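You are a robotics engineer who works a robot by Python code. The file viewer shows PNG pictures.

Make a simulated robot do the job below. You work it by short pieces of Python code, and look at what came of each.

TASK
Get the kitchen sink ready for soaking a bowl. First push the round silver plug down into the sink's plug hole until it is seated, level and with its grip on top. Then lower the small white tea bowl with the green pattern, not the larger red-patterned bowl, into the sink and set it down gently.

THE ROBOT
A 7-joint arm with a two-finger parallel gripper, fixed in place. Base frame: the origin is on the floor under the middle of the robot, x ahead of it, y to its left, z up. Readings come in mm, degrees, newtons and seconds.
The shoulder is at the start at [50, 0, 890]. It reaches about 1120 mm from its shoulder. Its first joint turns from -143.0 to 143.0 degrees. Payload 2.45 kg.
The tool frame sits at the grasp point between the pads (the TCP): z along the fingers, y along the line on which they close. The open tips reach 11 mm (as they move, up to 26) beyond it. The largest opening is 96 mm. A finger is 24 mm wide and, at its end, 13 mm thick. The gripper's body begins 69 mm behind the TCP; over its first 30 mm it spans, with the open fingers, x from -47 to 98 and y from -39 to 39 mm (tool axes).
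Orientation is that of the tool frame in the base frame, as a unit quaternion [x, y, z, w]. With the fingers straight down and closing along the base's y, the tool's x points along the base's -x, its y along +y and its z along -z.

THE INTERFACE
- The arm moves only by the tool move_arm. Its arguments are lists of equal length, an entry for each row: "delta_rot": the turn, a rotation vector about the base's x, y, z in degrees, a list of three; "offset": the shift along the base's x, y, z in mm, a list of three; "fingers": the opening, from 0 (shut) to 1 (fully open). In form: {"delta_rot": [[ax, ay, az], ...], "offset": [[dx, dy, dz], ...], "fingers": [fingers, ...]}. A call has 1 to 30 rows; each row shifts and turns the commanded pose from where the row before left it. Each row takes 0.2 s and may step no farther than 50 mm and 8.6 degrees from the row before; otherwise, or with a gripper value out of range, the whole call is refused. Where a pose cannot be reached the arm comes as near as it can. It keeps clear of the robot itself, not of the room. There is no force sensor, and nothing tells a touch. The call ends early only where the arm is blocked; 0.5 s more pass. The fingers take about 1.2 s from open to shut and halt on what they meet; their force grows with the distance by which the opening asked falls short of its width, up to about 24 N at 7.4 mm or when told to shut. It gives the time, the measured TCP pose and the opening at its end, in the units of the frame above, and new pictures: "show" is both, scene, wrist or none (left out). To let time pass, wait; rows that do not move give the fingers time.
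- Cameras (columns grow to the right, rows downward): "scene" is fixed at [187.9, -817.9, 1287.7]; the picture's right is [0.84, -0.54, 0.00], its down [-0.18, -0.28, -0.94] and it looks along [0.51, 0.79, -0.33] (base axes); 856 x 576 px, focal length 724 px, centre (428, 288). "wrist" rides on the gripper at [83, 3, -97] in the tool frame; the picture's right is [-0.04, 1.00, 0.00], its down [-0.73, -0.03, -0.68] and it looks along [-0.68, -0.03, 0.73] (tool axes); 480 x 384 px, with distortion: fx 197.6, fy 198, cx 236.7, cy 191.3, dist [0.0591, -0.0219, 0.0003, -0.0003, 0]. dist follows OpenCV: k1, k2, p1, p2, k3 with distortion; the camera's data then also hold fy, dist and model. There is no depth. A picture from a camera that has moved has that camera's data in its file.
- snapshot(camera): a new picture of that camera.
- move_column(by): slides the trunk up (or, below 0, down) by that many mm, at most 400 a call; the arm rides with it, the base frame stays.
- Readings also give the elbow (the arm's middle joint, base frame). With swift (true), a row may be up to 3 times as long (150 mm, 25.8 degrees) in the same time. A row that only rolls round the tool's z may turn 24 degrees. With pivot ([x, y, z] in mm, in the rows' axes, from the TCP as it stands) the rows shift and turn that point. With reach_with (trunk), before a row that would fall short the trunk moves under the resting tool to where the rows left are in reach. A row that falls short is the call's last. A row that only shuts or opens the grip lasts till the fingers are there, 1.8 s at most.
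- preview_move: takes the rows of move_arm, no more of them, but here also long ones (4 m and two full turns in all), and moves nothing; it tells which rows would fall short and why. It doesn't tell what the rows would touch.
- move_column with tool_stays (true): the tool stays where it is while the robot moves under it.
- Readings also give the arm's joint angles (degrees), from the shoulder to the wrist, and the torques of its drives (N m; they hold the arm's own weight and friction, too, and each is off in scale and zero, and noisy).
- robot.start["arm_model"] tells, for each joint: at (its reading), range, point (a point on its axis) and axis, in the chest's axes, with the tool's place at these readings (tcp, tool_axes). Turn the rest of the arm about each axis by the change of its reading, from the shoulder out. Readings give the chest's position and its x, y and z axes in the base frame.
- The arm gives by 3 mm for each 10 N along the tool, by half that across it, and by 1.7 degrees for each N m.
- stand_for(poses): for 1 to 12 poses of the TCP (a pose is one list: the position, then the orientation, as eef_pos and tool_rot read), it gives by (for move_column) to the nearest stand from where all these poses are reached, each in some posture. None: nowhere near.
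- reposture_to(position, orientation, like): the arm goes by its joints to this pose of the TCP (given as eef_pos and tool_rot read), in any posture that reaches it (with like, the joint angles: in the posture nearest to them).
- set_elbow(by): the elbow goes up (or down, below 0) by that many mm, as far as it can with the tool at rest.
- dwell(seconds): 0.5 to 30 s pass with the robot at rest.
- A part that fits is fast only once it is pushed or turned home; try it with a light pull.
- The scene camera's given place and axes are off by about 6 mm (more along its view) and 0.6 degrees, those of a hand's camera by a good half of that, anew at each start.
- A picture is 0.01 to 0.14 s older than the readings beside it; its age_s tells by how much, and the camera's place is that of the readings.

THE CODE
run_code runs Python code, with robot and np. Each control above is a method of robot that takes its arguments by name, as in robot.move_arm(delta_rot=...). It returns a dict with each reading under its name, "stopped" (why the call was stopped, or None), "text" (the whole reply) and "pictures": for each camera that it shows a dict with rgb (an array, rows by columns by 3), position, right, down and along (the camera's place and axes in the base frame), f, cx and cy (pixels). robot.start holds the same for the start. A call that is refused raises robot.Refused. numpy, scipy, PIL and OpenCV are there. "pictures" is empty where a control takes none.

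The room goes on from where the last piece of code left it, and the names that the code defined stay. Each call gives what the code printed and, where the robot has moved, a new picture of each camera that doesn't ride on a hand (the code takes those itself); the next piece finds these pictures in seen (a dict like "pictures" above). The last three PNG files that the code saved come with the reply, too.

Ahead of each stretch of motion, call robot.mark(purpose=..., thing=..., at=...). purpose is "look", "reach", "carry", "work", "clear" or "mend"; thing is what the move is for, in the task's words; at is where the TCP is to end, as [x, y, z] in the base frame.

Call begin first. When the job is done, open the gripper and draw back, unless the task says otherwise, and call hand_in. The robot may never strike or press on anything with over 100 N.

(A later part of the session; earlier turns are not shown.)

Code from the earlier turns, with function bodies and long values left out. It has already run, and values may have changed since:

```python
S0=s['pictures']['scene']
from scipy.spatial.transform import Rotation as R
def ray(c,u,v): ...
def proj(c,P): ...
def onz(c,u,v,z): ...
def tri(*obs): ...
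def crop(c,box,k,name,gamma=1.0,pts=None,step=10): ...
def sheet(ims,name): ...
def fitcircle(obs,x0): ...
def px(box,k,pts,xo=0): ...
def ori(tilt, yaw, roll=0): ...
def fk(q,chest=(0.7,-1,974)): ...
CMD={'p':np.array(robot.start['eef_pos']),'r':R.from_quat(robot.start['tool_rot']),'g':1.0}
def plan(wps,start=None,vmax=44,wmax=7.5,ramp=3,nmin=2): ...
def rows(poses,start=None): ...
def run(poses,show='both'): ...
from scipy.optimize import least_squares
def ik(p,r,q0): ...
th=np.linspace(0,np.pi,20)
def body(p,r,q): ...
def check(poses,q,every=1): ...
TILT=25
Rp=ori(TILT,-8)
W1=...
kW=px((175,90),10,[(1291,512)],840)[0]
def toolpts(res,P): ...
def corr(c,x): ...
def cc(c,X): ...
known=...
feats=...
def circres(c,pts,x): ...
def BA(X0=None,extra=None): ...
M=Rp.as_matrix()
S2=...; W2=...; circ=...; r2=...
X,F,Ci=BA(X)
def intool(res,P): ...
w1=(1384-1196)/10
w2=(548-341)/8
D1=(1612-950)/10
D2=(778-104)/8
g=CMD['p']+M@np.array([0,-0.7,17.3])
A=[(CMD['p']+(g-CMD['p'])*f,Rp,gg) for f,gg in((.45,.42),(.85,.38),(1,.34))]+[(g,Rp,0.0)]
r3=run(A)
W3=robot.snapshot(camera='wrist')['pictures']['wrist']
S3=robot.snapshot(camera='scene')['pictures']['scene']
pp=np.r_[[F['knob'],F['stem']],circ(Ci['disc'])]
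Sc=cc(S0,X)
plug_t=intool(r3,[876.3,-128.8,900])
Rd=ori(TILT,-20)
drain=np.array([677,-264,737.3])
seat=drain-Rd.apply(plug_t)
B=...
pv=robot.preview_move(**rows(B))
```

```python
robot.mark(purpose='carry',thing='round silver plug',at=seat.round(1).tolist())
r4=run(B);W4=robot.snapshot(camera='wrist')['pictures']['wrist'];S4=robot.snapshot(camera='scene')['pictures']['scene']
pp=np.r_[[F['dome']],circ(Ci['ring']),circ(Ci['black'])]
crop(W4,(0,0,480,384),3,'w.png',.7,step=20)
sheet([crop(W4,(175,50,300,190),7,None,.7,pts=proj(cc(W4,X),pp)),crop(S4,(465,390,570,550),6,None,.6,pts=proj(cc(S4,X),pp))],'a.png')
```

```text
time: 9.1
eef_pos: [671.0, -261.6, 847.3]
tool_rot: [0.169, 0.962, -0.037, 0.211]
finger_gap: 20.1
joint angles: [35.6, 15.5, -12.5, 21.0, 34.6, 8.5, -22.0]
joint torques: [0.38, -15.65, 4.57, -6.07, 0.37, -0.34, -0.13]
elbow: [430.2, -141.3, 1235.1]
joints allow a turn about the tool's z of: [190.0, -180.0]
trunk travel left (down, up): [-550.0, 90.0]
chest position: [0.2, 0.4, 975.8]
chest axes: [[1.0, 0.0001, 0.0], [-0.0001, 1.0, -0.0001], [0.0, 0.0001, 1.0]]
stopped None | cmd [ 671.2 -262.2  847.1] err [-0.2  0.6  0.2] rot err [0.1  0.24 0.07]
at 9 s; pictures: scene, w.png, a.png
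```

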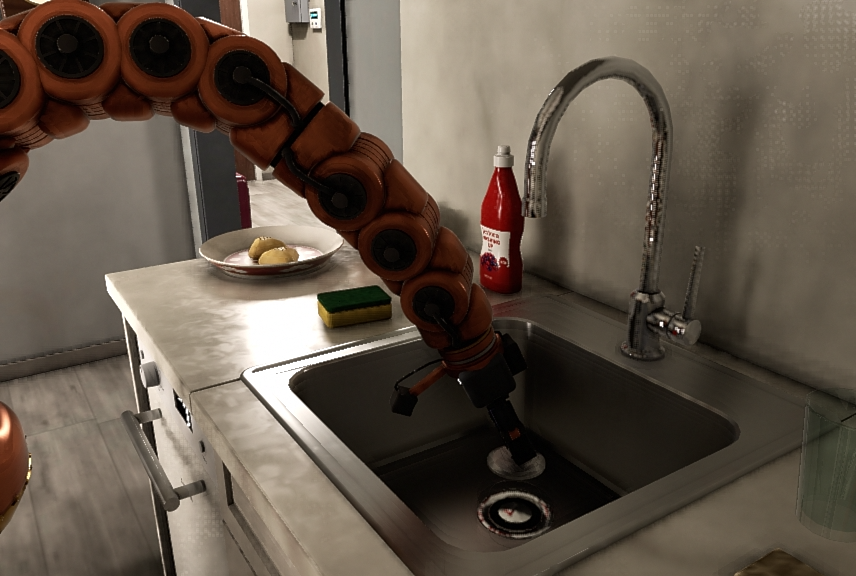

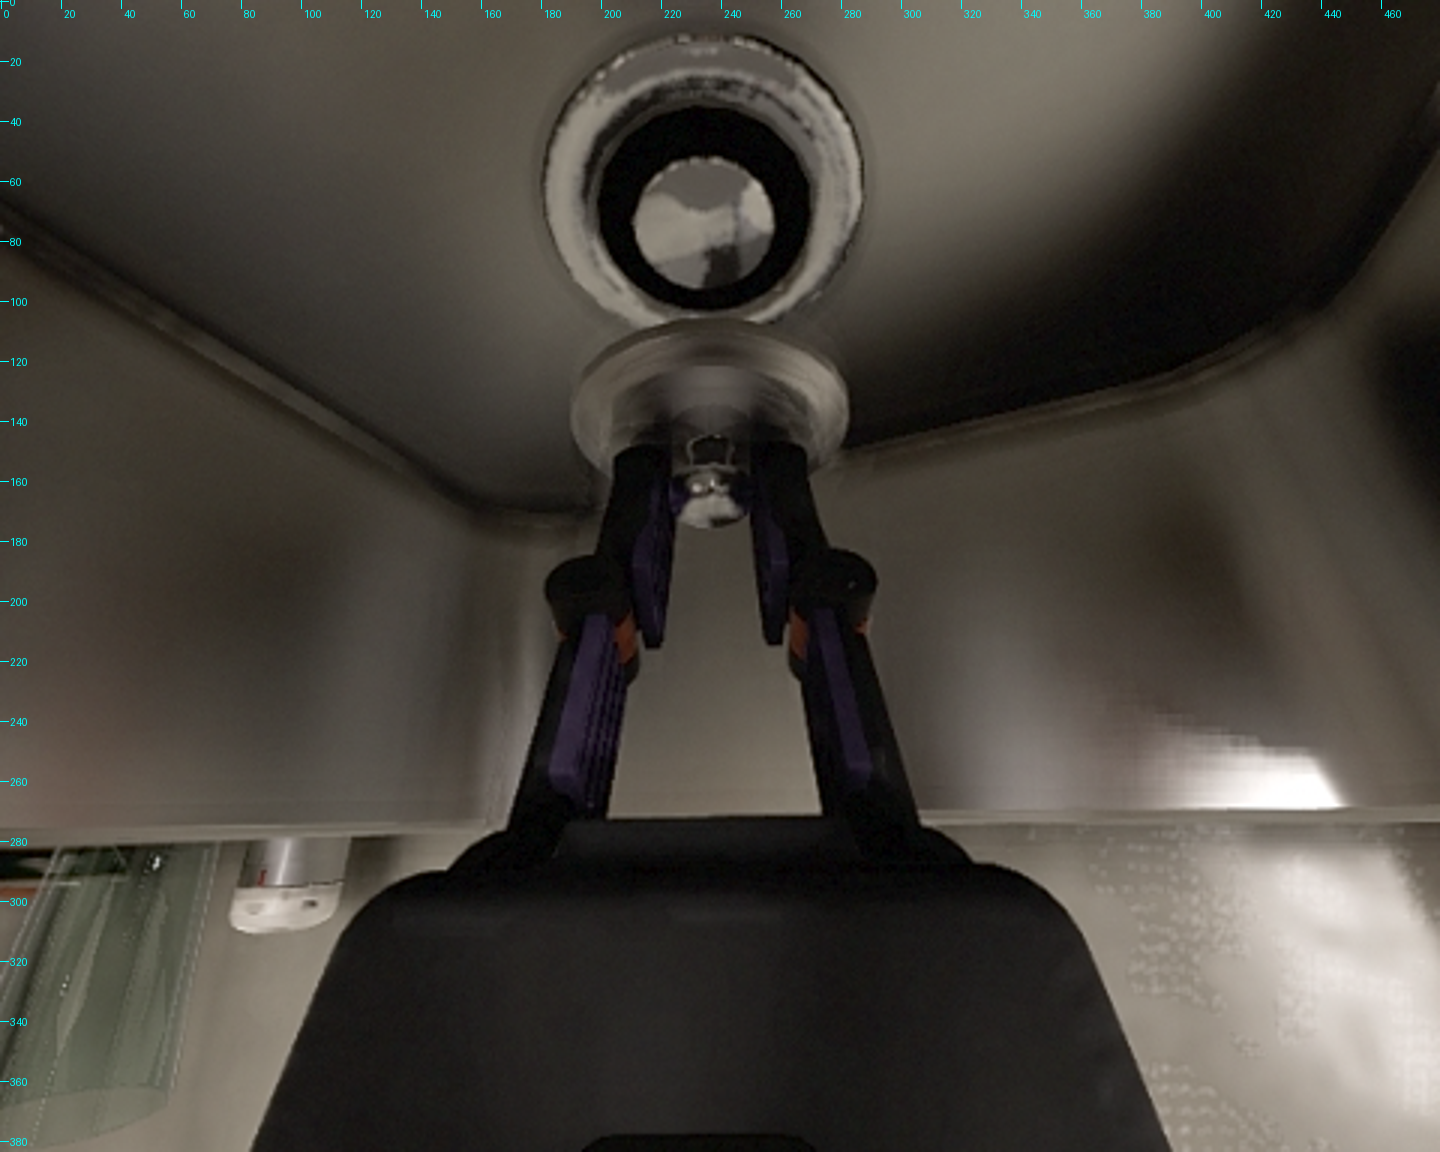

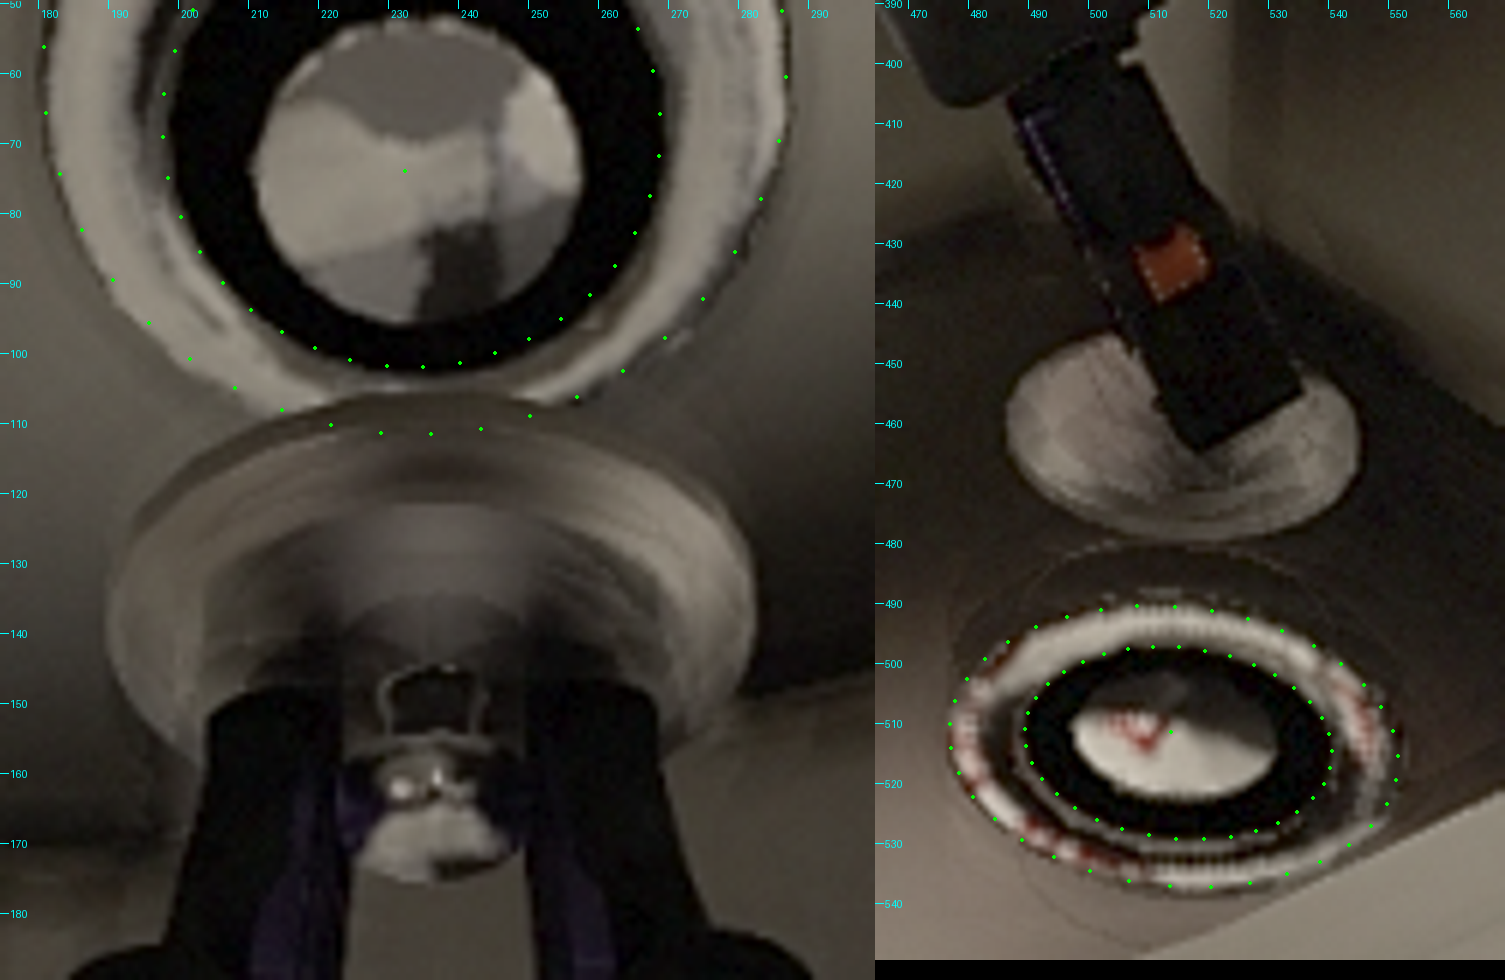

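```python
from scipy.ndimage import map_coordinates,gaussian_filter
def edgepts(c,x,angs,dr,sign):
    G=gaussian_filter(c['rgb'].astype(float).mean(2),.6);cC=cc(c,X);out=[]
    for a in np.radians(angs):
        rr=np.linspace(x[3]-dr,x[3]+dr,61);uv=proj(cC,np.c_[x[0]+rr*np.cos(a),x[1]+rr*np.sin(a),x[2]+0*rr])
        I=map_coordinates(G,[uv[:,1],uv[:,0]],order=3);gI=np.gradient(I)*sign;out.append(uv[gI.argmax()])
    return [tuple(p) for p in out]
bw=edgepts(W4,Ci['black'],range(0,360,20),2.5,1)
bs=edgepts(S4,Ci['black'],range(0,360,20),2.5,1)
blk=fitcircle([(cc(S4,X),bs),(cc(W4,X),bw)],Ci['black']);print('black',blk)
dm=[677.5,-264,739.5,20]
mw=edgepts(W4,dm,range(0,360,20),4,-1);ms=edgepts(S4,dm,range(130,330,20),3,-1)
print('dome',fitcircle([(cc(S4,X),ms),(cc(W4,X),mw)],dm))
hS=px((465,390),6,[(1006,420),(1025,375),(1070,343),(1110,333),(1320,375),(1350,405),(1361,445),(1340,492),(1285,527),(1200,541),(1110,527),(1040,485)],875)
hW=px((175,50),7,[(106,610),(120,545),(180,470),(280,415),(430,391),(570,408),(670,460),(735,530),(757,610),(740,680),(690,745),(130,700),(185,760)])
print('held',fitcircle([(cc(S4,X),hS),(cc(W4,X),hW)],[677,-264,812,34]))
print('expected base',toolpts(r4,plug_t))
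sheet([crop(W4,(175,0,300,120),7,None,.7,pts=bw+mw),crop(S4,(465,480,570,550),7,None,.6,pts=bs+ms)],'a.png')
```

```text
black (array([ 678.9, -263.6,  737. ,   31.5]), np.float64(0.63))
dome (array([ 678.3, -263.9,  739.1,   19.9]), np.float64(0.86))
held (array([ 677.3, -263.2,  809.6,   34.6]), np.float64(0.9))
expected base [ 676.66619196 -263.32083234  807.48375954]
at 9 s; pictures: a.png
```

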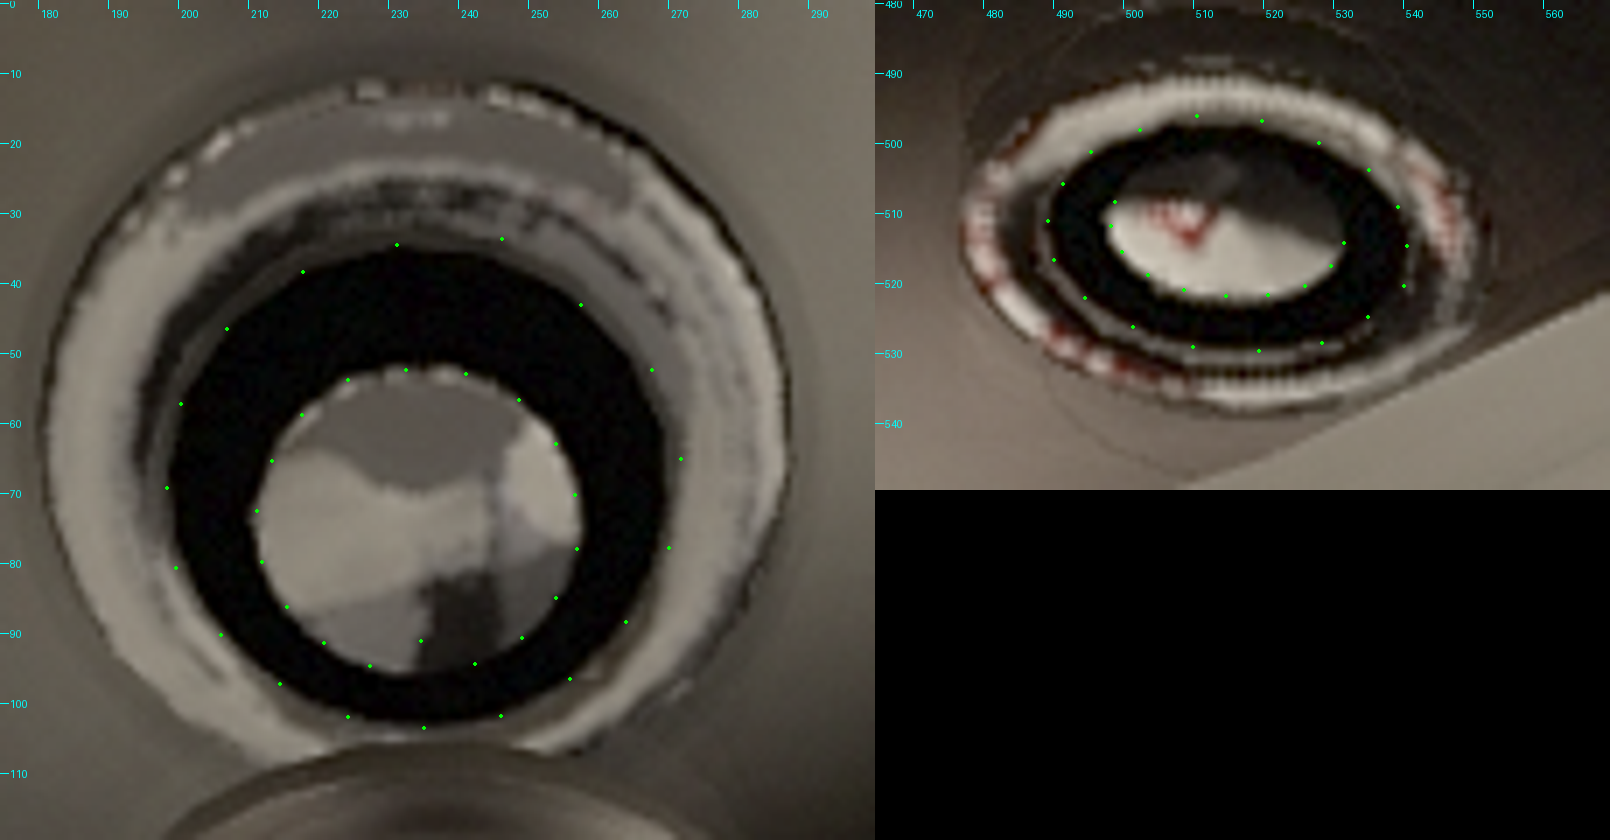

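```python
seat=CMD['p']+[1.2,-0.6,-70.5]
robot.mark(purpose='carry',thing='round silver plug',at=seat.round(1).tolist())
A=plan([(seat+[0,0,40],Rd,0),(seat+[0,0,9],Rd,0)],vmax=22,ramp=2)
print(len(A))
r5=run(A);W5=robot.snapshot(camera='wrist')['pictures']['wrist'];S5=robot.snapshot(camera='scene')['pictures']['scene']
ringc=[678.4,-263.8,737.3,45]
pp=np.r_[circ(ringc)]
sheet([crop(W5,(160,70,315,200),6,None,.7,pts=proj(cc(W5,X),pp)),crop(S5,(465,460,570,550),7,None,.6,pts=proj(cc(S5,X),pp))],'a.png')
```

```text
5
time: 10.4
eef_pos: [671.3, -261.7, 785.0]
tool_rot: [0.169, 0.961, -0.039, 0.213]
finger_gap: 20.1
joint angles: [33.3, 17.8, -10.4, 21.3, 34.5, 5.7, -24.8]
joint torques: [0.09, -16.67, 2.54, -5.56, 0.3, -0.37, -0.1]
elbow: [451.4, -153.4, 1194.0]
joints allow a turn about the tool's z of: [200.0, -180.0]
trunk travel left (down, up): [-550.0, 90.0]
chest position: [0.3, 0.3, 975.8]
chest axes: [[1.0, 0.0, -0.0001], [0.0, 1.0, 0.0], [0.0001, 0.0, 1.0]]
stopped None | cmd [ 672.4 -262.8  785.6] err [-1.1  1.1 -0.6] rot err [-0.17  0.04  0.01]
at 10 s; pictures: scene, a.png
```

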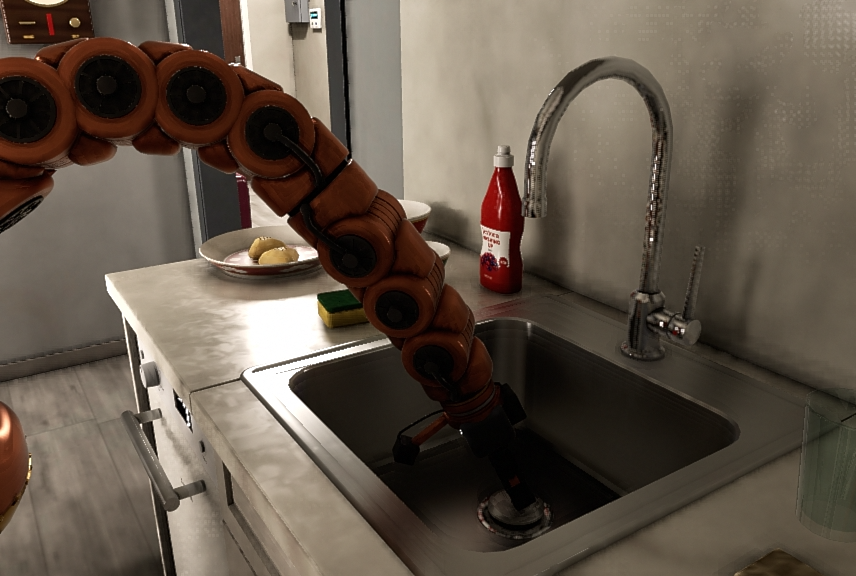

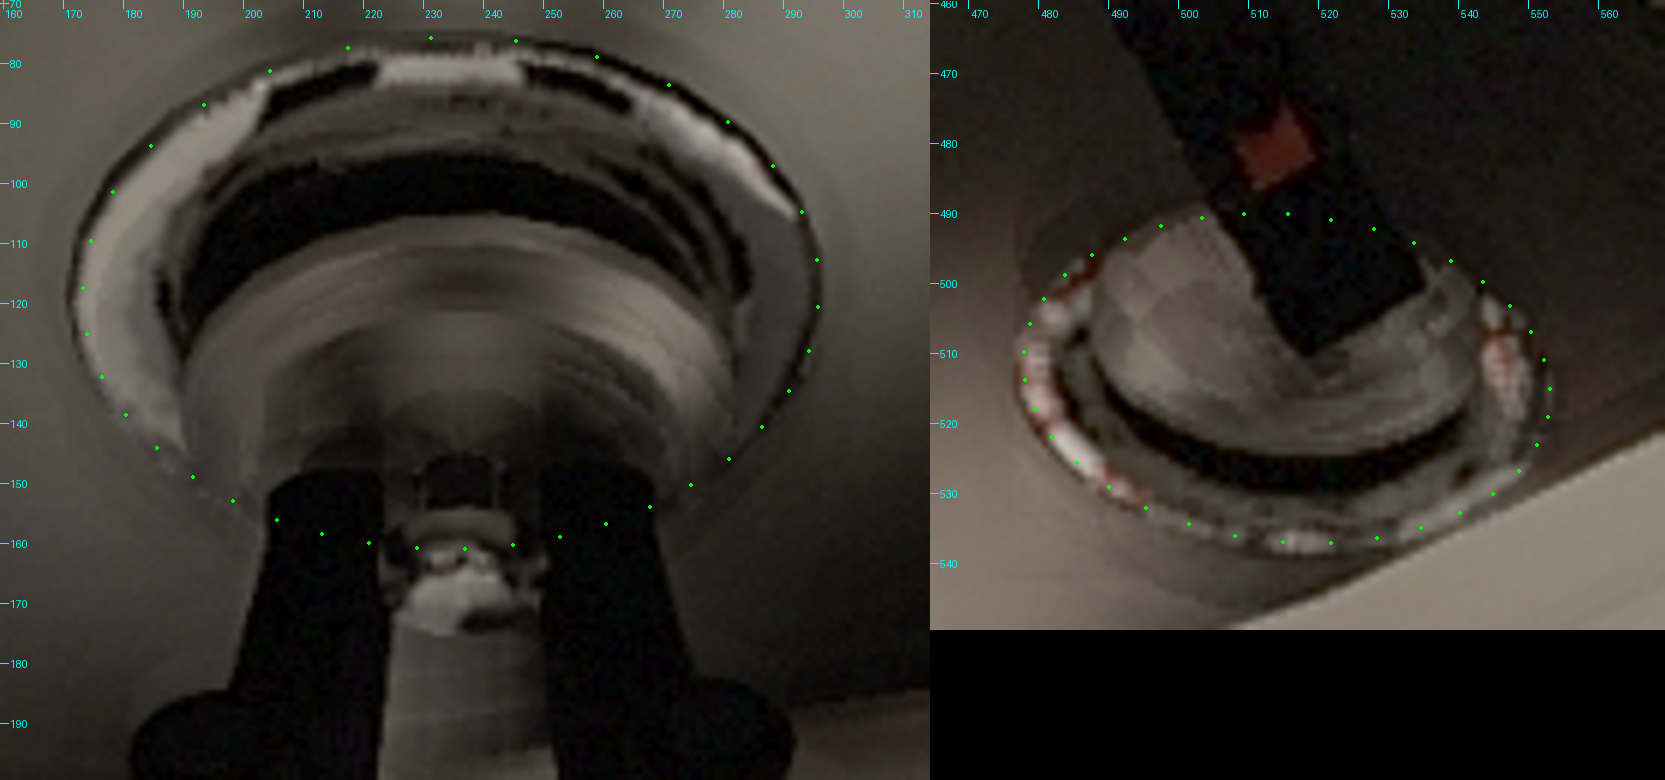

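```python
rW=px((160,70),6,[(67,300),(85,215),(150,140),(260,72),(400,41),(520,42),(640,75),(750,145),(805,220),(822,290),(805,375),(750,445),(90,390),(140,460)])
rS=px((465,460),7,[(1015,365),(1030,310),(1085,260),(1040,440),(1110,500),(1200,540),(1310,560),(1400,548),(1530,450),(1540,385),(1515,320)],930)
print('ring',fitcircle([(cc(S5,X),rS),(cc(W5,X),rW)],ringc))
hW5=px((160,70),6,[(180,400),(195,340),(245,282),(335,232),(460,212),(580,228),(665,272),(720,335),(735,400),(190,460)])
hS5=px((465,460),7,[(1090,320),(1105,265),(1150,225),(1190,208),(1110,385),(1180,432),(1290,455),(1390,445),(1455,405),(1480,350),(1465,295)],930)
print('held',fitcircle([(cc(S5,X),hS5),(cc(W5,X),hW5)],[677,-264,748,34]))
print('expected',toolpts(r5,intool(r4,[677.3,-263.2,809.6])))
```

```text
ring (array([ 677.6, -264.6,  738.3,   45.6]), np.float64(1.01))
held (array([ 678.3, -263.4,  746.9,   33.9]), np.float64(0.71))
expected [ 677.73376763 -263.4799602   747.33067062]
at 10 s; pictures: none, as the robot has not moved
```

```python
seat=seat+[-0.3,-1.0,0]
fw=np.array([np.cos(np.radians(-20)),np.sin(np.radians(-20)),0])
pd=fw*0.21+[0,0,-1]
robot.mark(purpose='work',thing='round silver plug',at=seat.round(1).tolist())
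A=[(seat+[0,0,5],Rd,0),(seat+[0,0,1.5],Rd,0),(seat+pd*1.5,Rd,0),(seat+pd*4,Rd,0)]
r6=run(A);W6=robot.snapshot(camera='wrist')['pictures']['wrist'];S6=robot.snapshot(camera='scene')['pictures']['scene']
sheet([crop(W6,(160,70,315,200),6,None,.7),crop(S6,(465,460,570,550),7,None,.6)],'a.png')
```

```text
time: 11.4
eef_pos: [672.3, -263.7, 777.3]
tool_rot: [0.168, 0.961, -0.039, 0.216]
finger_gap: 20.1
joint angles: [32.9, 18.1, -9.8, 21.4, 34.4, 5.2, -25.7]
joint torques: [1.12, 1.05, 0.9, 7.84, 0.06, 1.09, -0.03]
elbow: [448.3, -157.9, 1189.5]
joints allow a turn about the tool's z of: [200.0, -180.0]
trunk travel left (down, up): [-550.0, 90.0]
chest position: [-0.2, 0.6, 976.1]
chest axes: [[1.0, 0.0001, 0.0005], [-0.0001, 1.0, -0.0003], [-0.0005, 0.0003, 1.0]]
stopped None | cmd [ 672.9 -264.1  772.6] err [-0.6  0.4  4.7] rot err [-0.25 -0.29  0.14]
at 11 s; pictures: scene, a.png
```

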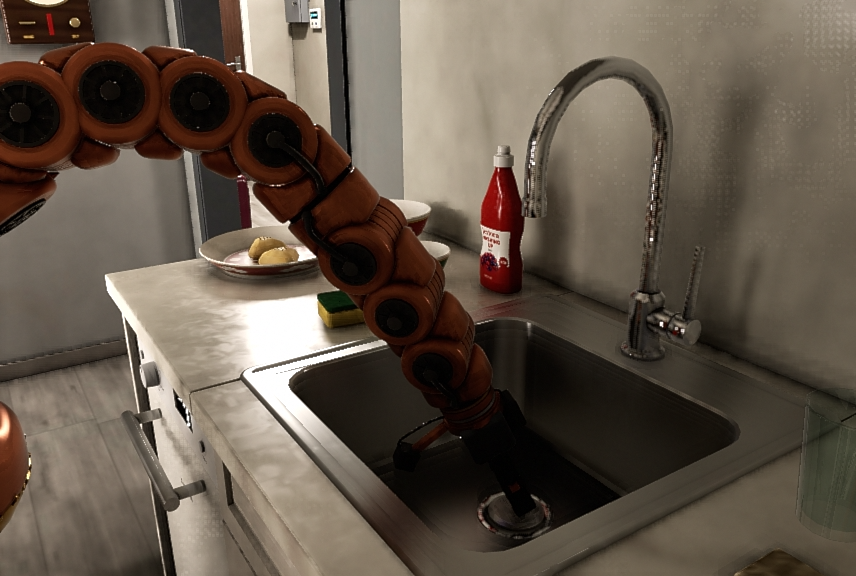

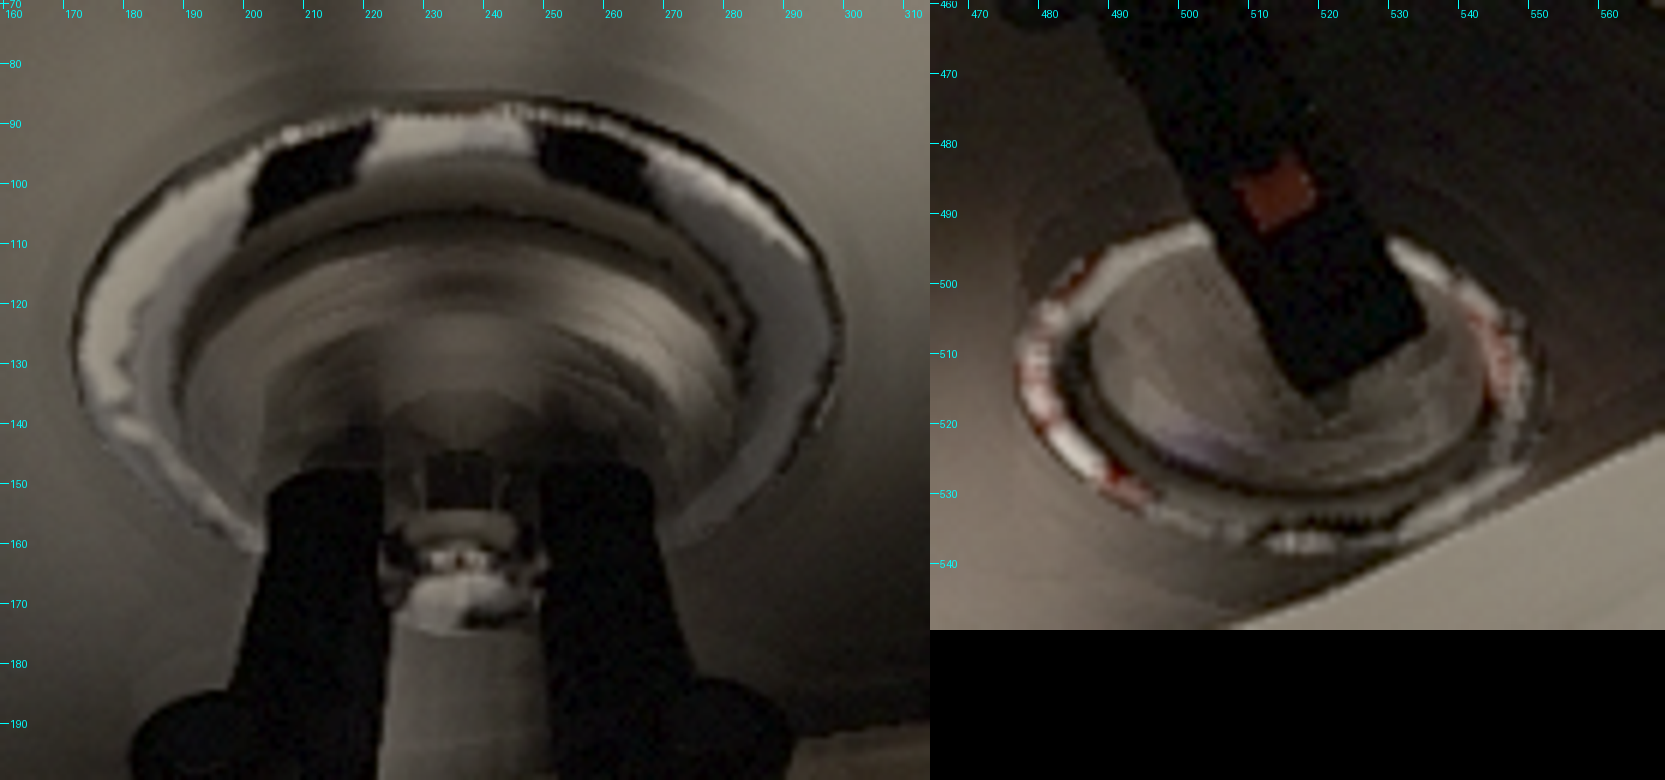

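```python
robot.mark(purpose='work',thing='round silver plug',at=seat.round(1).tolist())
A=[(seat+pd*6,Rd,0),(seat+pd*8,Rd,0)]
r7=run(A);W7=robot.snapshot(camera='wrist')['pictures']['wrist'];S7=robot.snapshot(camera='scene')['pictures']['scene']
sheet([crop(W7,(160,70,315,200),6,None,.7),crop(S7,(465,460,570,550),7,None,.6)],'a.png')
```

```text
time: 12.1
eef_pos: [673.2, -264.4, 775.5]
tool_rot: [0.168, 0.961, -0.038, 0.216]
finger_gap: 20.1
joint angles: [32.8, 18.2, -9.7, 21.3, 34.3, 5.2, -25.9]
joint torques: [1.82, 3.34, 2.04, 8.13, -0.08, -0.12, -0.06]
elbow: [446.1, -158.2, 1185.4]
joints allow a turn about the tool's z of: [200.0, -180.0]
trunk travel left (down, up): [-550.0, 90.0]
chest position: [0.1, 0.1, 974.5]
chest axes: [[1.0, 0.0001, 0.0008], [-0.0001, 1.0, -0.0004], [-0.0008, 0.0004, 1.0]]
stopped None | cmd [ 673.6 -264.4  768.6] err [-0.4 -0.   6.9] rot err [-0.14 -0.31  0.16]
at 12 s; pictures: scene, a.png
```

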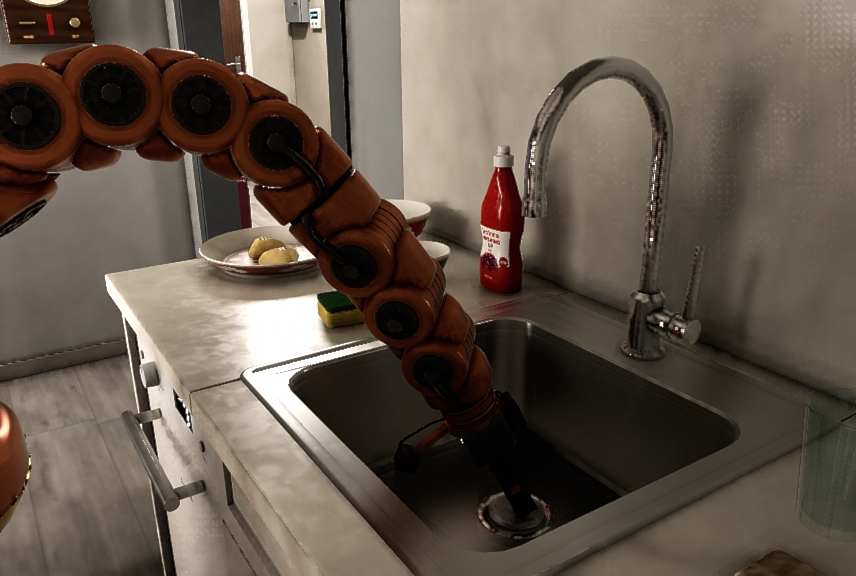

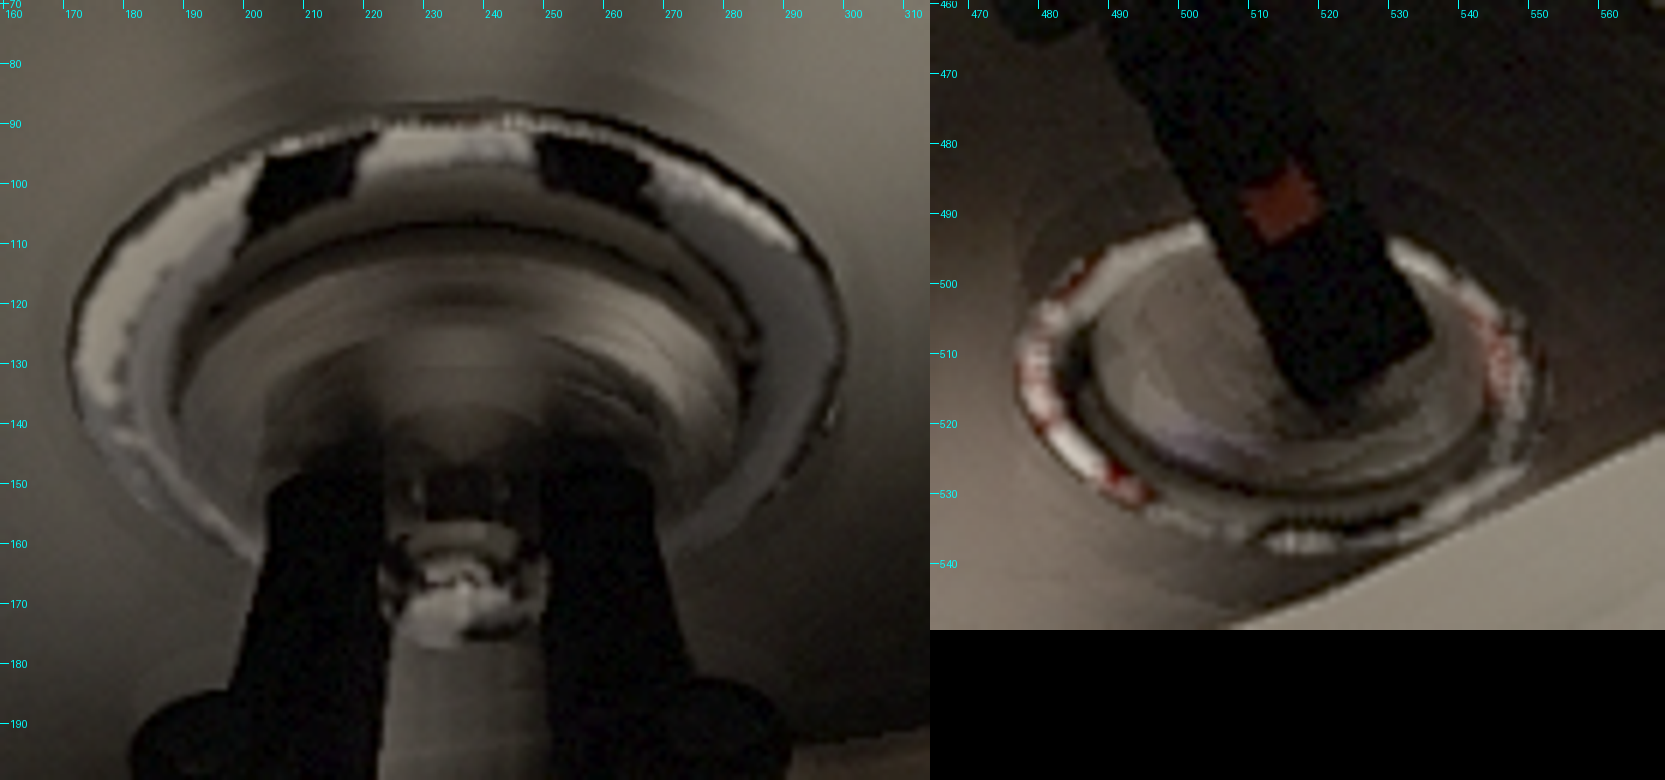

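```python
pl=np.array([672.6,-264.1,778.0])
robot.mark(purpose='work',thing='round silver plug',at=pl.tolist())
A=[(seat+pd*3,Rd,0),(pl+[0,0,-1.5],Rd,0),(pl,Rd,0)]
r8=run(A);W8=robot.snapshot(camera='wrist')['pictures']['wrist'];S8=robot.snapshot(camera='scene')['pictures']['scene']
sheet([crop(W8,(160,70,315,200),6,None,.7),crop(S8,(465,460,570,550),7,None,.6)],'a.png')
for Wn,n in((W5,5),(W6,6),(W7,7),(W8,8)):
    print(n,Wn['rgb'][82:116,231:240].mean((1,2)).round().astype(int))
```

```text
time: 13.2
eef_pos: [672.1, -263.4, 778.1]
tool_rot: [0.169, 0.962, -0.039, 0.213]
finger_gap: 20.1
joint angles: [33.1, 18.1, -10.1, 21.3, 34.1, 5.4, -25.0]
joint torques: [0.05, -16.34, 2.87, -4.48, 0.16, -0.31, -0.13]
elbow: [447.7, -157.0, 1187.5]
joints allow a turn about the tool's z of: [200.0, -180.0]
trunk travel left (down, up): [-550.0, 90.0]
chest position: [-0.1, 1.0, 974.7]
chest axes: [[1.0, -0.0001, -0.0001], [0.0001, 1.0, 0.0], [0.0001, 0.0, 1.0]]
stopped None | cmd [ 672.6 -264.1  778. ] err [-0.5  0.7  0.1] rot err [-0.16  0.06  0.03]
5 [93 69 41 33 18 20 22 29 31 35 39 32 22  8  1  2  2  1  1  2  1  1  0  3
 28 34 36 39 36 25 25 26 25 20]
6 [ 52  52  52  32  31  23  27  71 107 108 105  99  80  54  40  40  34  28
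  24  21  19  14  10   4   6   9  10  13  17  23  26  27  29  24]
7 [ 51  49  49  51  46  24  27  16  36  76 105  98  94  85  64  44  36  36
  29  25  21  19  16  11   8   1   7   8  10  11  17  24  23  24]
8 [50 46 30 30 28 46 81 98 99 96 89 70 45 28 23 21 19 15 12 18 26 15  3  2
  1  0 10 17 19 21 32 31 23 25]
at 13 s; pictures: scene, a.png
```

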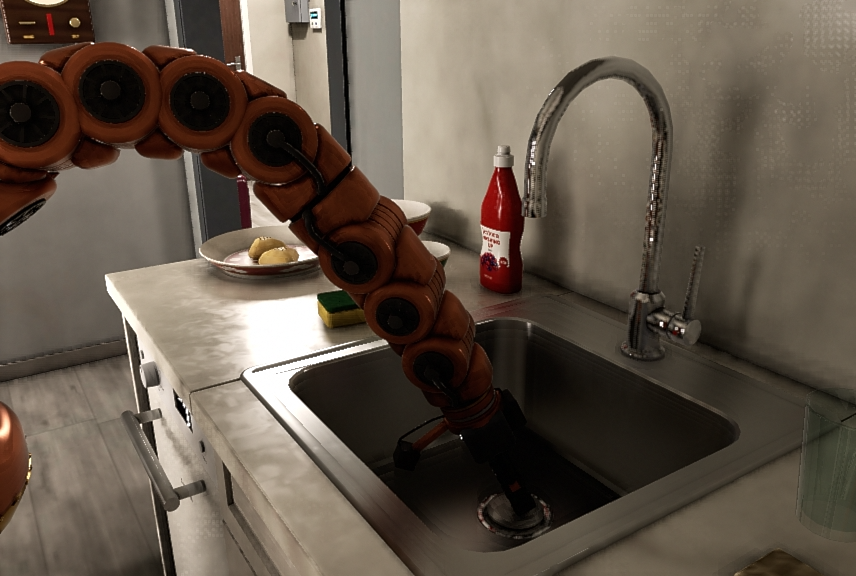

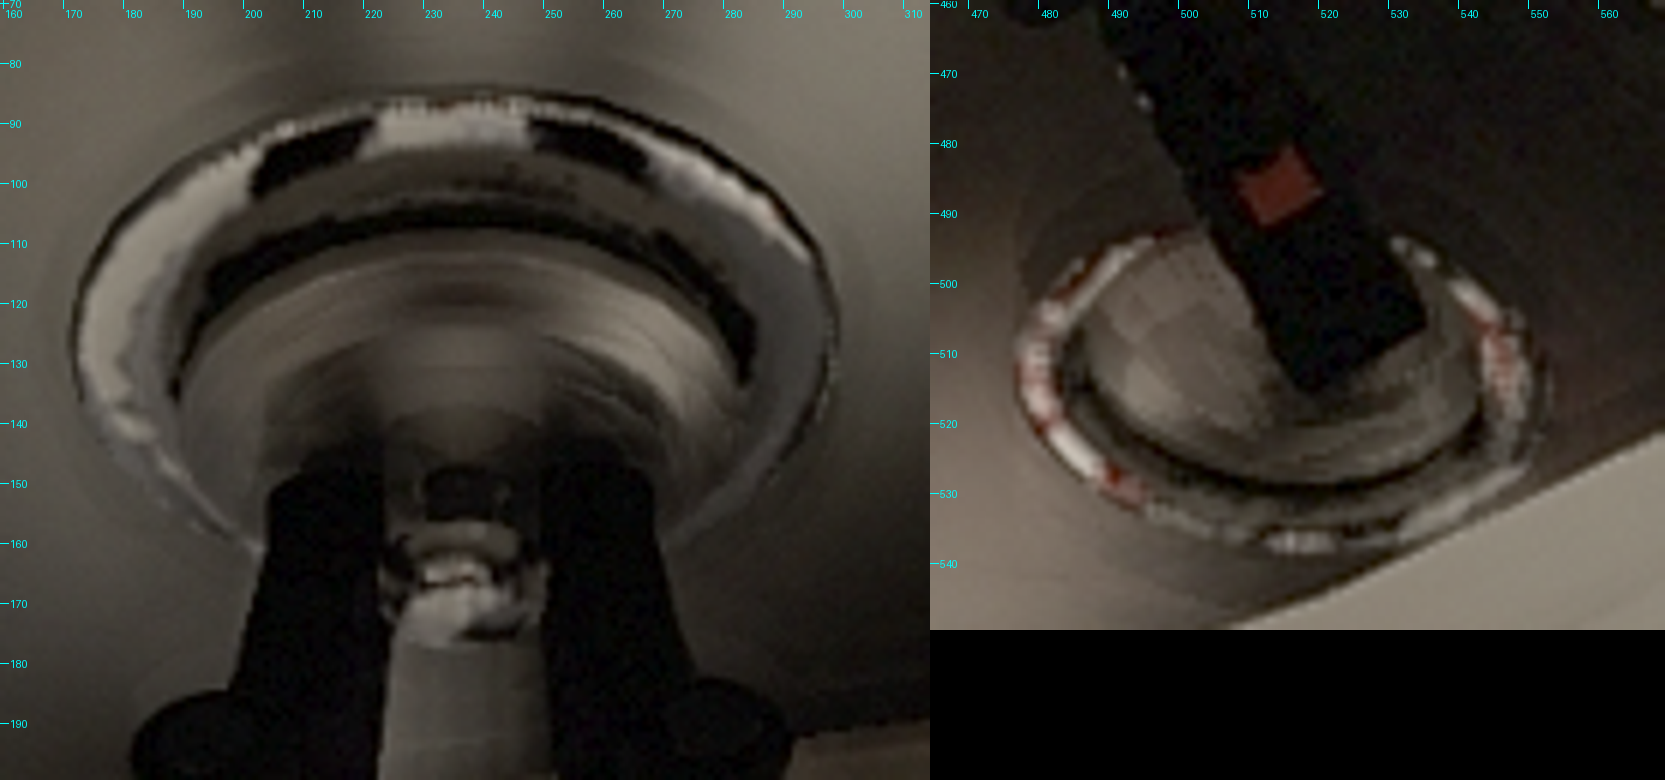

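```python
base=np.array([672.3,-264.0,776.0]);pd2=fw*0.15+[0,0,-1]
robot.mark(purpose='work',thing='round silver plug',at=base.tolist())
A=[(base+pd2*d,Rd,0) for d in (0,3,6.5,10,13)]
r9=run(A);W9=robot.snapshot(camera='wrist')['pictures']['wrist'];S9=robot.snapshot(camera='scene')['pictures']['scene']
sheet([crop(W9,(160,70,315,200),6,None,.7),crop(S9,(465,460,570,550),7,None,.6)],'a.png')
for Wn,n in((W7,7),(W9,9)):
    print(n,Wn['rgb'][82:120,231:240].mean((1,2)).round().astype(int))
```

```text
time: 14.3
eef_pos: [671.3, -262.7, 774.9]
tool_rot: [0.169, 0.961, -0.039, 0.216]
finger_gap: 20.1
joint angles: [32.8, 18.3, -9.6, 21.3, 34.0, 5.2, -25.6]
joint torques: [-0.07, 22.12, -0.8, 20.03, 0.0, 3.19, -0.08]
elbow: [448.4, -159.5, 1186.3]
joints allow a turn about the tool's z of: [200.0, -180.0]
trunk travel left (down, up): [-550.0, 90.0]
chest position: [-1.8, 1.1, 975.0]
chest axes: [[1.0, 0.0001, 0.0013], [-0.0001, 1.0, -0.0005], [-0.0013, 0.0005, 1.0]]
stopped None | cmd [ 674.1 -264.7  763. ] err [-2.8  2.  11.9] rot err [-0.23 -0.3   0.03]
7 [ 51  49  49  51  46  24  27  16  36  76 105  98  94  85  64  44  36  36
  29  25  21  19  16  11   8   1   7   8  10  11  17  24  23  24  27  20
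  16  14]
9 [ 54  51  49  50  50  49  27  25  16  41  84 105  97  95  85  62  41  36
  33  28  21  20  18  13  11   9   6   8  10  10  16  23  21  24  26  19
  16  15]
at 14 s; pictures: scene, a.png
```

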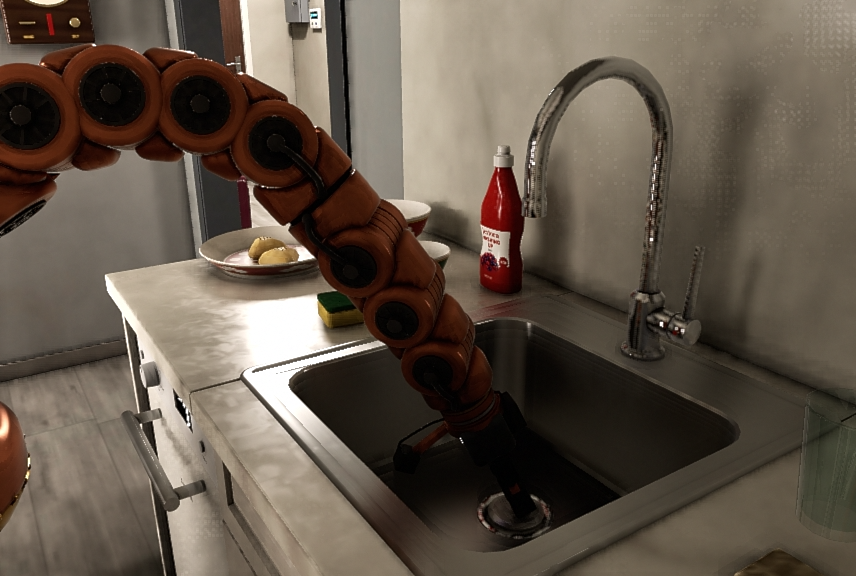

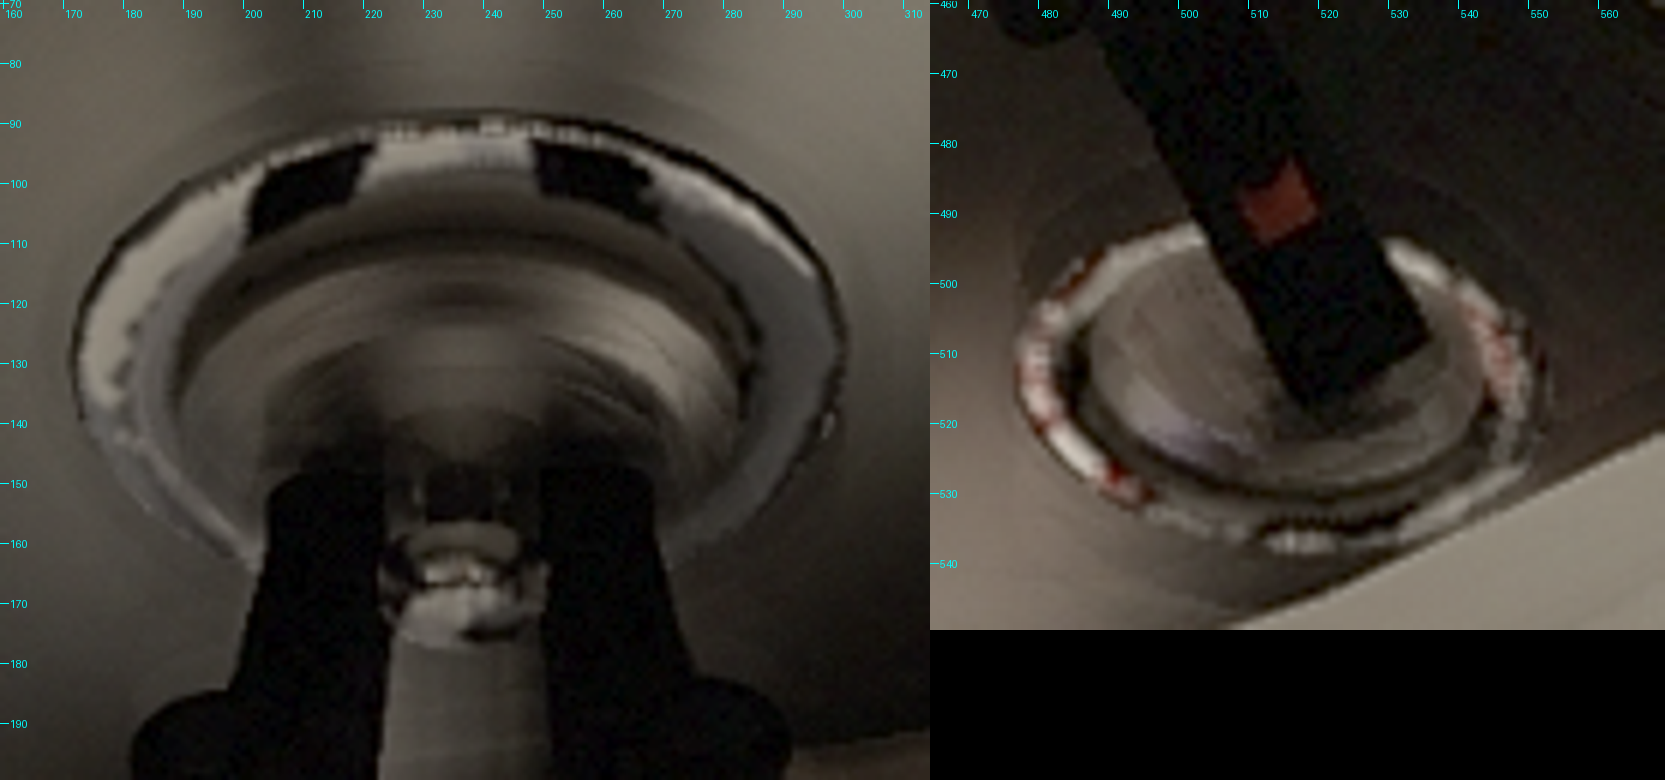

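```python
Sc=cc(S0,X);bc=Ci['bowl'].copy();print(bc)
# silhouette points of the bowl (scene picture)
Lp=px((370,225),9,[(104,235),(122,280),(140,320),(160,365),(185,410),(215,450),(250,480),(285,500)])
Rq=px((370,225),9,[(724,232),(712,272),(697,312),(680,360),(655,405),(620,448),(585,478),(548,500)])
def sil(prof,pts):
    out=[]
    zs=np.linspace(0,50,101);rs=prof(zs)
    for u,v in pts:
        o,d=ray(Sc,u,v);P=o+np.outer((bc[2]-zs-o[2])/d[2],d)
        out.append((np.linalg.norm(P[:,:2]-bc[:2],axis=1)-rs).min())
    return np.array(out)
s=least_squares(lambda a:sil(lambda z:a[0]-a[1]*z-a[2]*(z/50)**3*10,Lp+Rq),[55,.3,1]);a=s.x;print(a,s.fun.round(1))
for z in (0,5,10,15,20,25,30,40,50):print(z,round(a[0]-a[1]*z-a[2]*(z/50)**3*10,1),round(np.degrees(np.arctan(a[1]+a[2]*30*z*z/50**3)),1))
print('foot front',onz(Sc,415.5,287.6,897),'sponge',[onz(Sc,u,v,925).round() for u,v in((317,293),(378,285),(391,297),(329,311))])
BT=21
Rb=ori(BT,0,-90);Mb=Rb.as_matrix();print(Mb.round(2))
rim=bc[:3]-[bc[3]-1.8,0,0]
gb=rim-Mb[:,2]*4; print('grip',gb)
st={'p':np.array([672.3,-263.9,775.4]),'r':Rd,'g':.42}
Cw=[(st['p']+[-8,3,30],Rd,.42),([645,-215,885],ori(24,-15,-18),.42),([645,-110,985],ori(23,-8,-45),.42),([672,40,1035],ori(22,-2,-78),.42),(gb-Mb[:,2]*62,Rb,.42)]
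Cp=plan(Cw,start=st,vmax=46,wmax=8,ramp=2)
q=check(Cp,np.array(r9['joint angles']))
print(len(Cp),robot.preview_move(**rows(Cp))['text'])
put=np.array([648-53.2,-174,gb[2]-160])
print(robot.preview_move(**rows([Cp[5],Cp[-1],(gb,Rb,0),(gb+[0,0,50],Rb,0),(put+[0,0,200],Rb,0),(put,Rb,0)]))['text'])
```

```text
[780.29073799 119.5109142  955.11659238  55.03682821]
[54.36600683  0.24739969  1.94559978] [ 0.8 -0.2 -0.9 -0.9 -0.2  0.6  0.5 -0.6  0.2 -0.  -0.4  0.1  0.5  0.7
  0.4 -0.7]
0 54.4 13.9
5 53.1 14.5
10 51.7 16.4
15 50.1 19.4
20 48.2 23.5
25 45.7 28.3
30 42.7 33.7
40 34.5 44.8
50 22.5 54.7
foot front [770.89660033 106.57334319 897.        ] sponge [array([598., 101., 925.]), array([689.,  82., 925.]), array([679.,  26., 925.]), array([581.,  26., 925.])]
[[-0.   -0.93  0.36]
 [-1.    0.    0.  ]
 [-0.   -0.36 -0.93]]
grip [725.62043798 119.5109142  958.85091409]
0 [ 668. -263.  792.] q [32. 22. -6. 11.  7. 15. -2.] e 0.0 tap,bottle,rim [ 80. 293.  65.] elbow [ 418. -168. 1153.]
1 [ 659. -255.  825.] q [31. 20. -7. 13.  9. 14. -5.] e 0.0 tap,bottle,rim [ 67. 292.  42.] elbow [ 414. -162. 1191.]
2 [ 651. -241.  851.] q [ 31.  18.  -7.  14.  11.  14. -14.] e 0.0 tap,bottle,rim [ 64. 288.  29.] elbow [ 410. -153. 1221.]
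3 [ 646. -227.  870.] q [ 30.  17.  -6.  15.  13.  14. -22.] e 0.0 tap,bottle,rim [ 65. 282.  30.] elbow [ 407. -144. 1242.]
4 [ 645. -210.  892.] q [ 28.  16.  -6.  16.  13.  14. -30.] e 0.0 tap,bottle,rim [ 69. 272.  43.] elbow [ 403. -132. 1262.]
5 [ 645. -189.  918.] q [ 26.  15.  -6.  16.  14.  15. -36.] e 0.0 tap,bottle,rim [ 79. 259.  66.] elbow [ 398. -116. 1284.]
6 [ 645. -165.  943.] q [ 24.  14.  -6.  17.  14.  16. -42.] e 0.0 tap,bottle,rim [ 85. 245.  86.] elbow [ 392.  -98. 1305.]
7 [ 645. -139.  965.] q [ 21.  13.  -6.  17.  14.  16. -47.] e 0.0 tap,bottle,rim [ 97. 232.  94.] elbow [ 386.  -79. 1322.]
8 [ 645. -113.  983.] q [ 19.  12.  -6.  17.  13.  17. -52.] e 0.0 tap,bottle,rim [114. 219. 105.] elbow [ 381.  -61. 1336.]
9 [646. -87. 997.] q [ 16.  12.  -6.  18.  13.  17. -56.] e 0.0 tap,bottle,rim [133. 207. 116.] elbow [ 377.  -43. 1345.]
10 [ 650.  -59. 1011.] q [ 13.  11.  -6.  17.  12.  18. -61.] e 0.0 tap,bottle,rim [149. 194. 132.] elbow [ 373.  -25. 1351.]
11 [ 655.  -31. 1022.] q [ 11.  11.  -7.  17.  12.  19. -65.] e 0.0 tap,bottle,rim [154. 181. 149.] elbow [ 372.   -7. 1354.]
12 [ 662.   -0. 1031.] q [  8.  11.  -7.  16.  11.  20. -68.] e 0.0 tap,bottle,rim [164. 168. 167.] elbow [ 372.   12. 1353.]
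13 [ 670.   34. 1035.] q [  5.  11.  -8.  15.  11.  21. -72.] e 0.0 tap,bottle,rim [181. 158. 185.] elbow [ 375.   31. 1346.]
14 [ 683.   73. 1031.] q [  2.  12.  -8.  13.  10.  22. -74.] e 0.0 tap,bottle,rim [207. 148. 203.] elbow [ 384.   51. 1329.]
15 [ 697.  104. 1022.] q [  0.  14.  -9.  11.   8.  24. -75.] e 0.0 tap,bottle,rim [232. 142. 208.] elbow [ 395.   66. 1308.]
16 [ 703.  120. 1017.] q [ -1.  14.  -9.  10.   7.  25. -76.] e 0.0 tap,bottle,rim [246. 141. 210.] elbow [ 401.   73. 1295.]
17 every row is in reach
every row is in reach
at 14 s; pictures: scene
```

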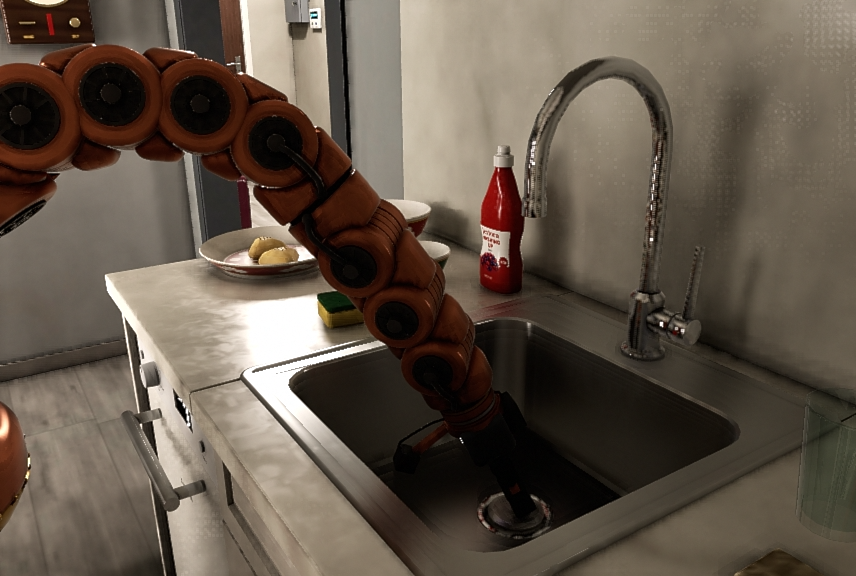

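```python
p0=np.array([672.3,-263.9,775.2])
robot.mark(purpose='clear',thing='round silver plug',at=p0.tolist())
A=[((CMD['p']+p0)/2,Rd,0),(p0,Rd,0),(p0,Rd,.42)]
r10=run(A);W10=robot.snapshot(camera='wrist')['pictures']['wrist'];S10=robot.snapshot(camera='scene')['pictures']['scene']
sheet([crop(W10,(160,70,315,200),6,None,.7),crop(S10,(465,460,570,550),7,None,.6)],'a.png')
print(W10['rgb'][82:120,231:240].mean((1,2)).round().astype(int))
```

```text
time: 15.4
eef_pos: [672.6, -265.2, 774.2]
tool_rot: [0.17, 0.962, -0.037, 0.212]
finger_gap: 39.4
joint angles: [33.0, 18.2, -9.8, 21.3, 33.8, 5.4, -25.2]
joint torques: [-0.06, -15.03, 2.82, -3.48, 0.2, -0.34, -0.16]
elbow: [449.9, -157.6, 1187.0]
joints allow a turn about the tool's z of: [200.0, -180.0]
trunk travel left (down, up): [-550.0, 90.0]
chest position: [0.2, -0.3, 975.4]
chest axes: [[1.0, -0.0001, 0.0], [0.0001, 1.0, 0.0], [0.0, 0.0, 1.0]]
stopped None | cmd [ 672.3 -263.9  775.2] err [ 0.3 -1.3 -1. ] rot err [ 0.1   0.13 -0.03]
[60 58 56 55 56 57 50 26 23 15 44 82 97 92 86 75 56 36 28 30 28 24 19 17
 14 12  8  2  5  8  9 11 18 23 26 29 30 21]
at 15 s; pictures: scene, a.png
```

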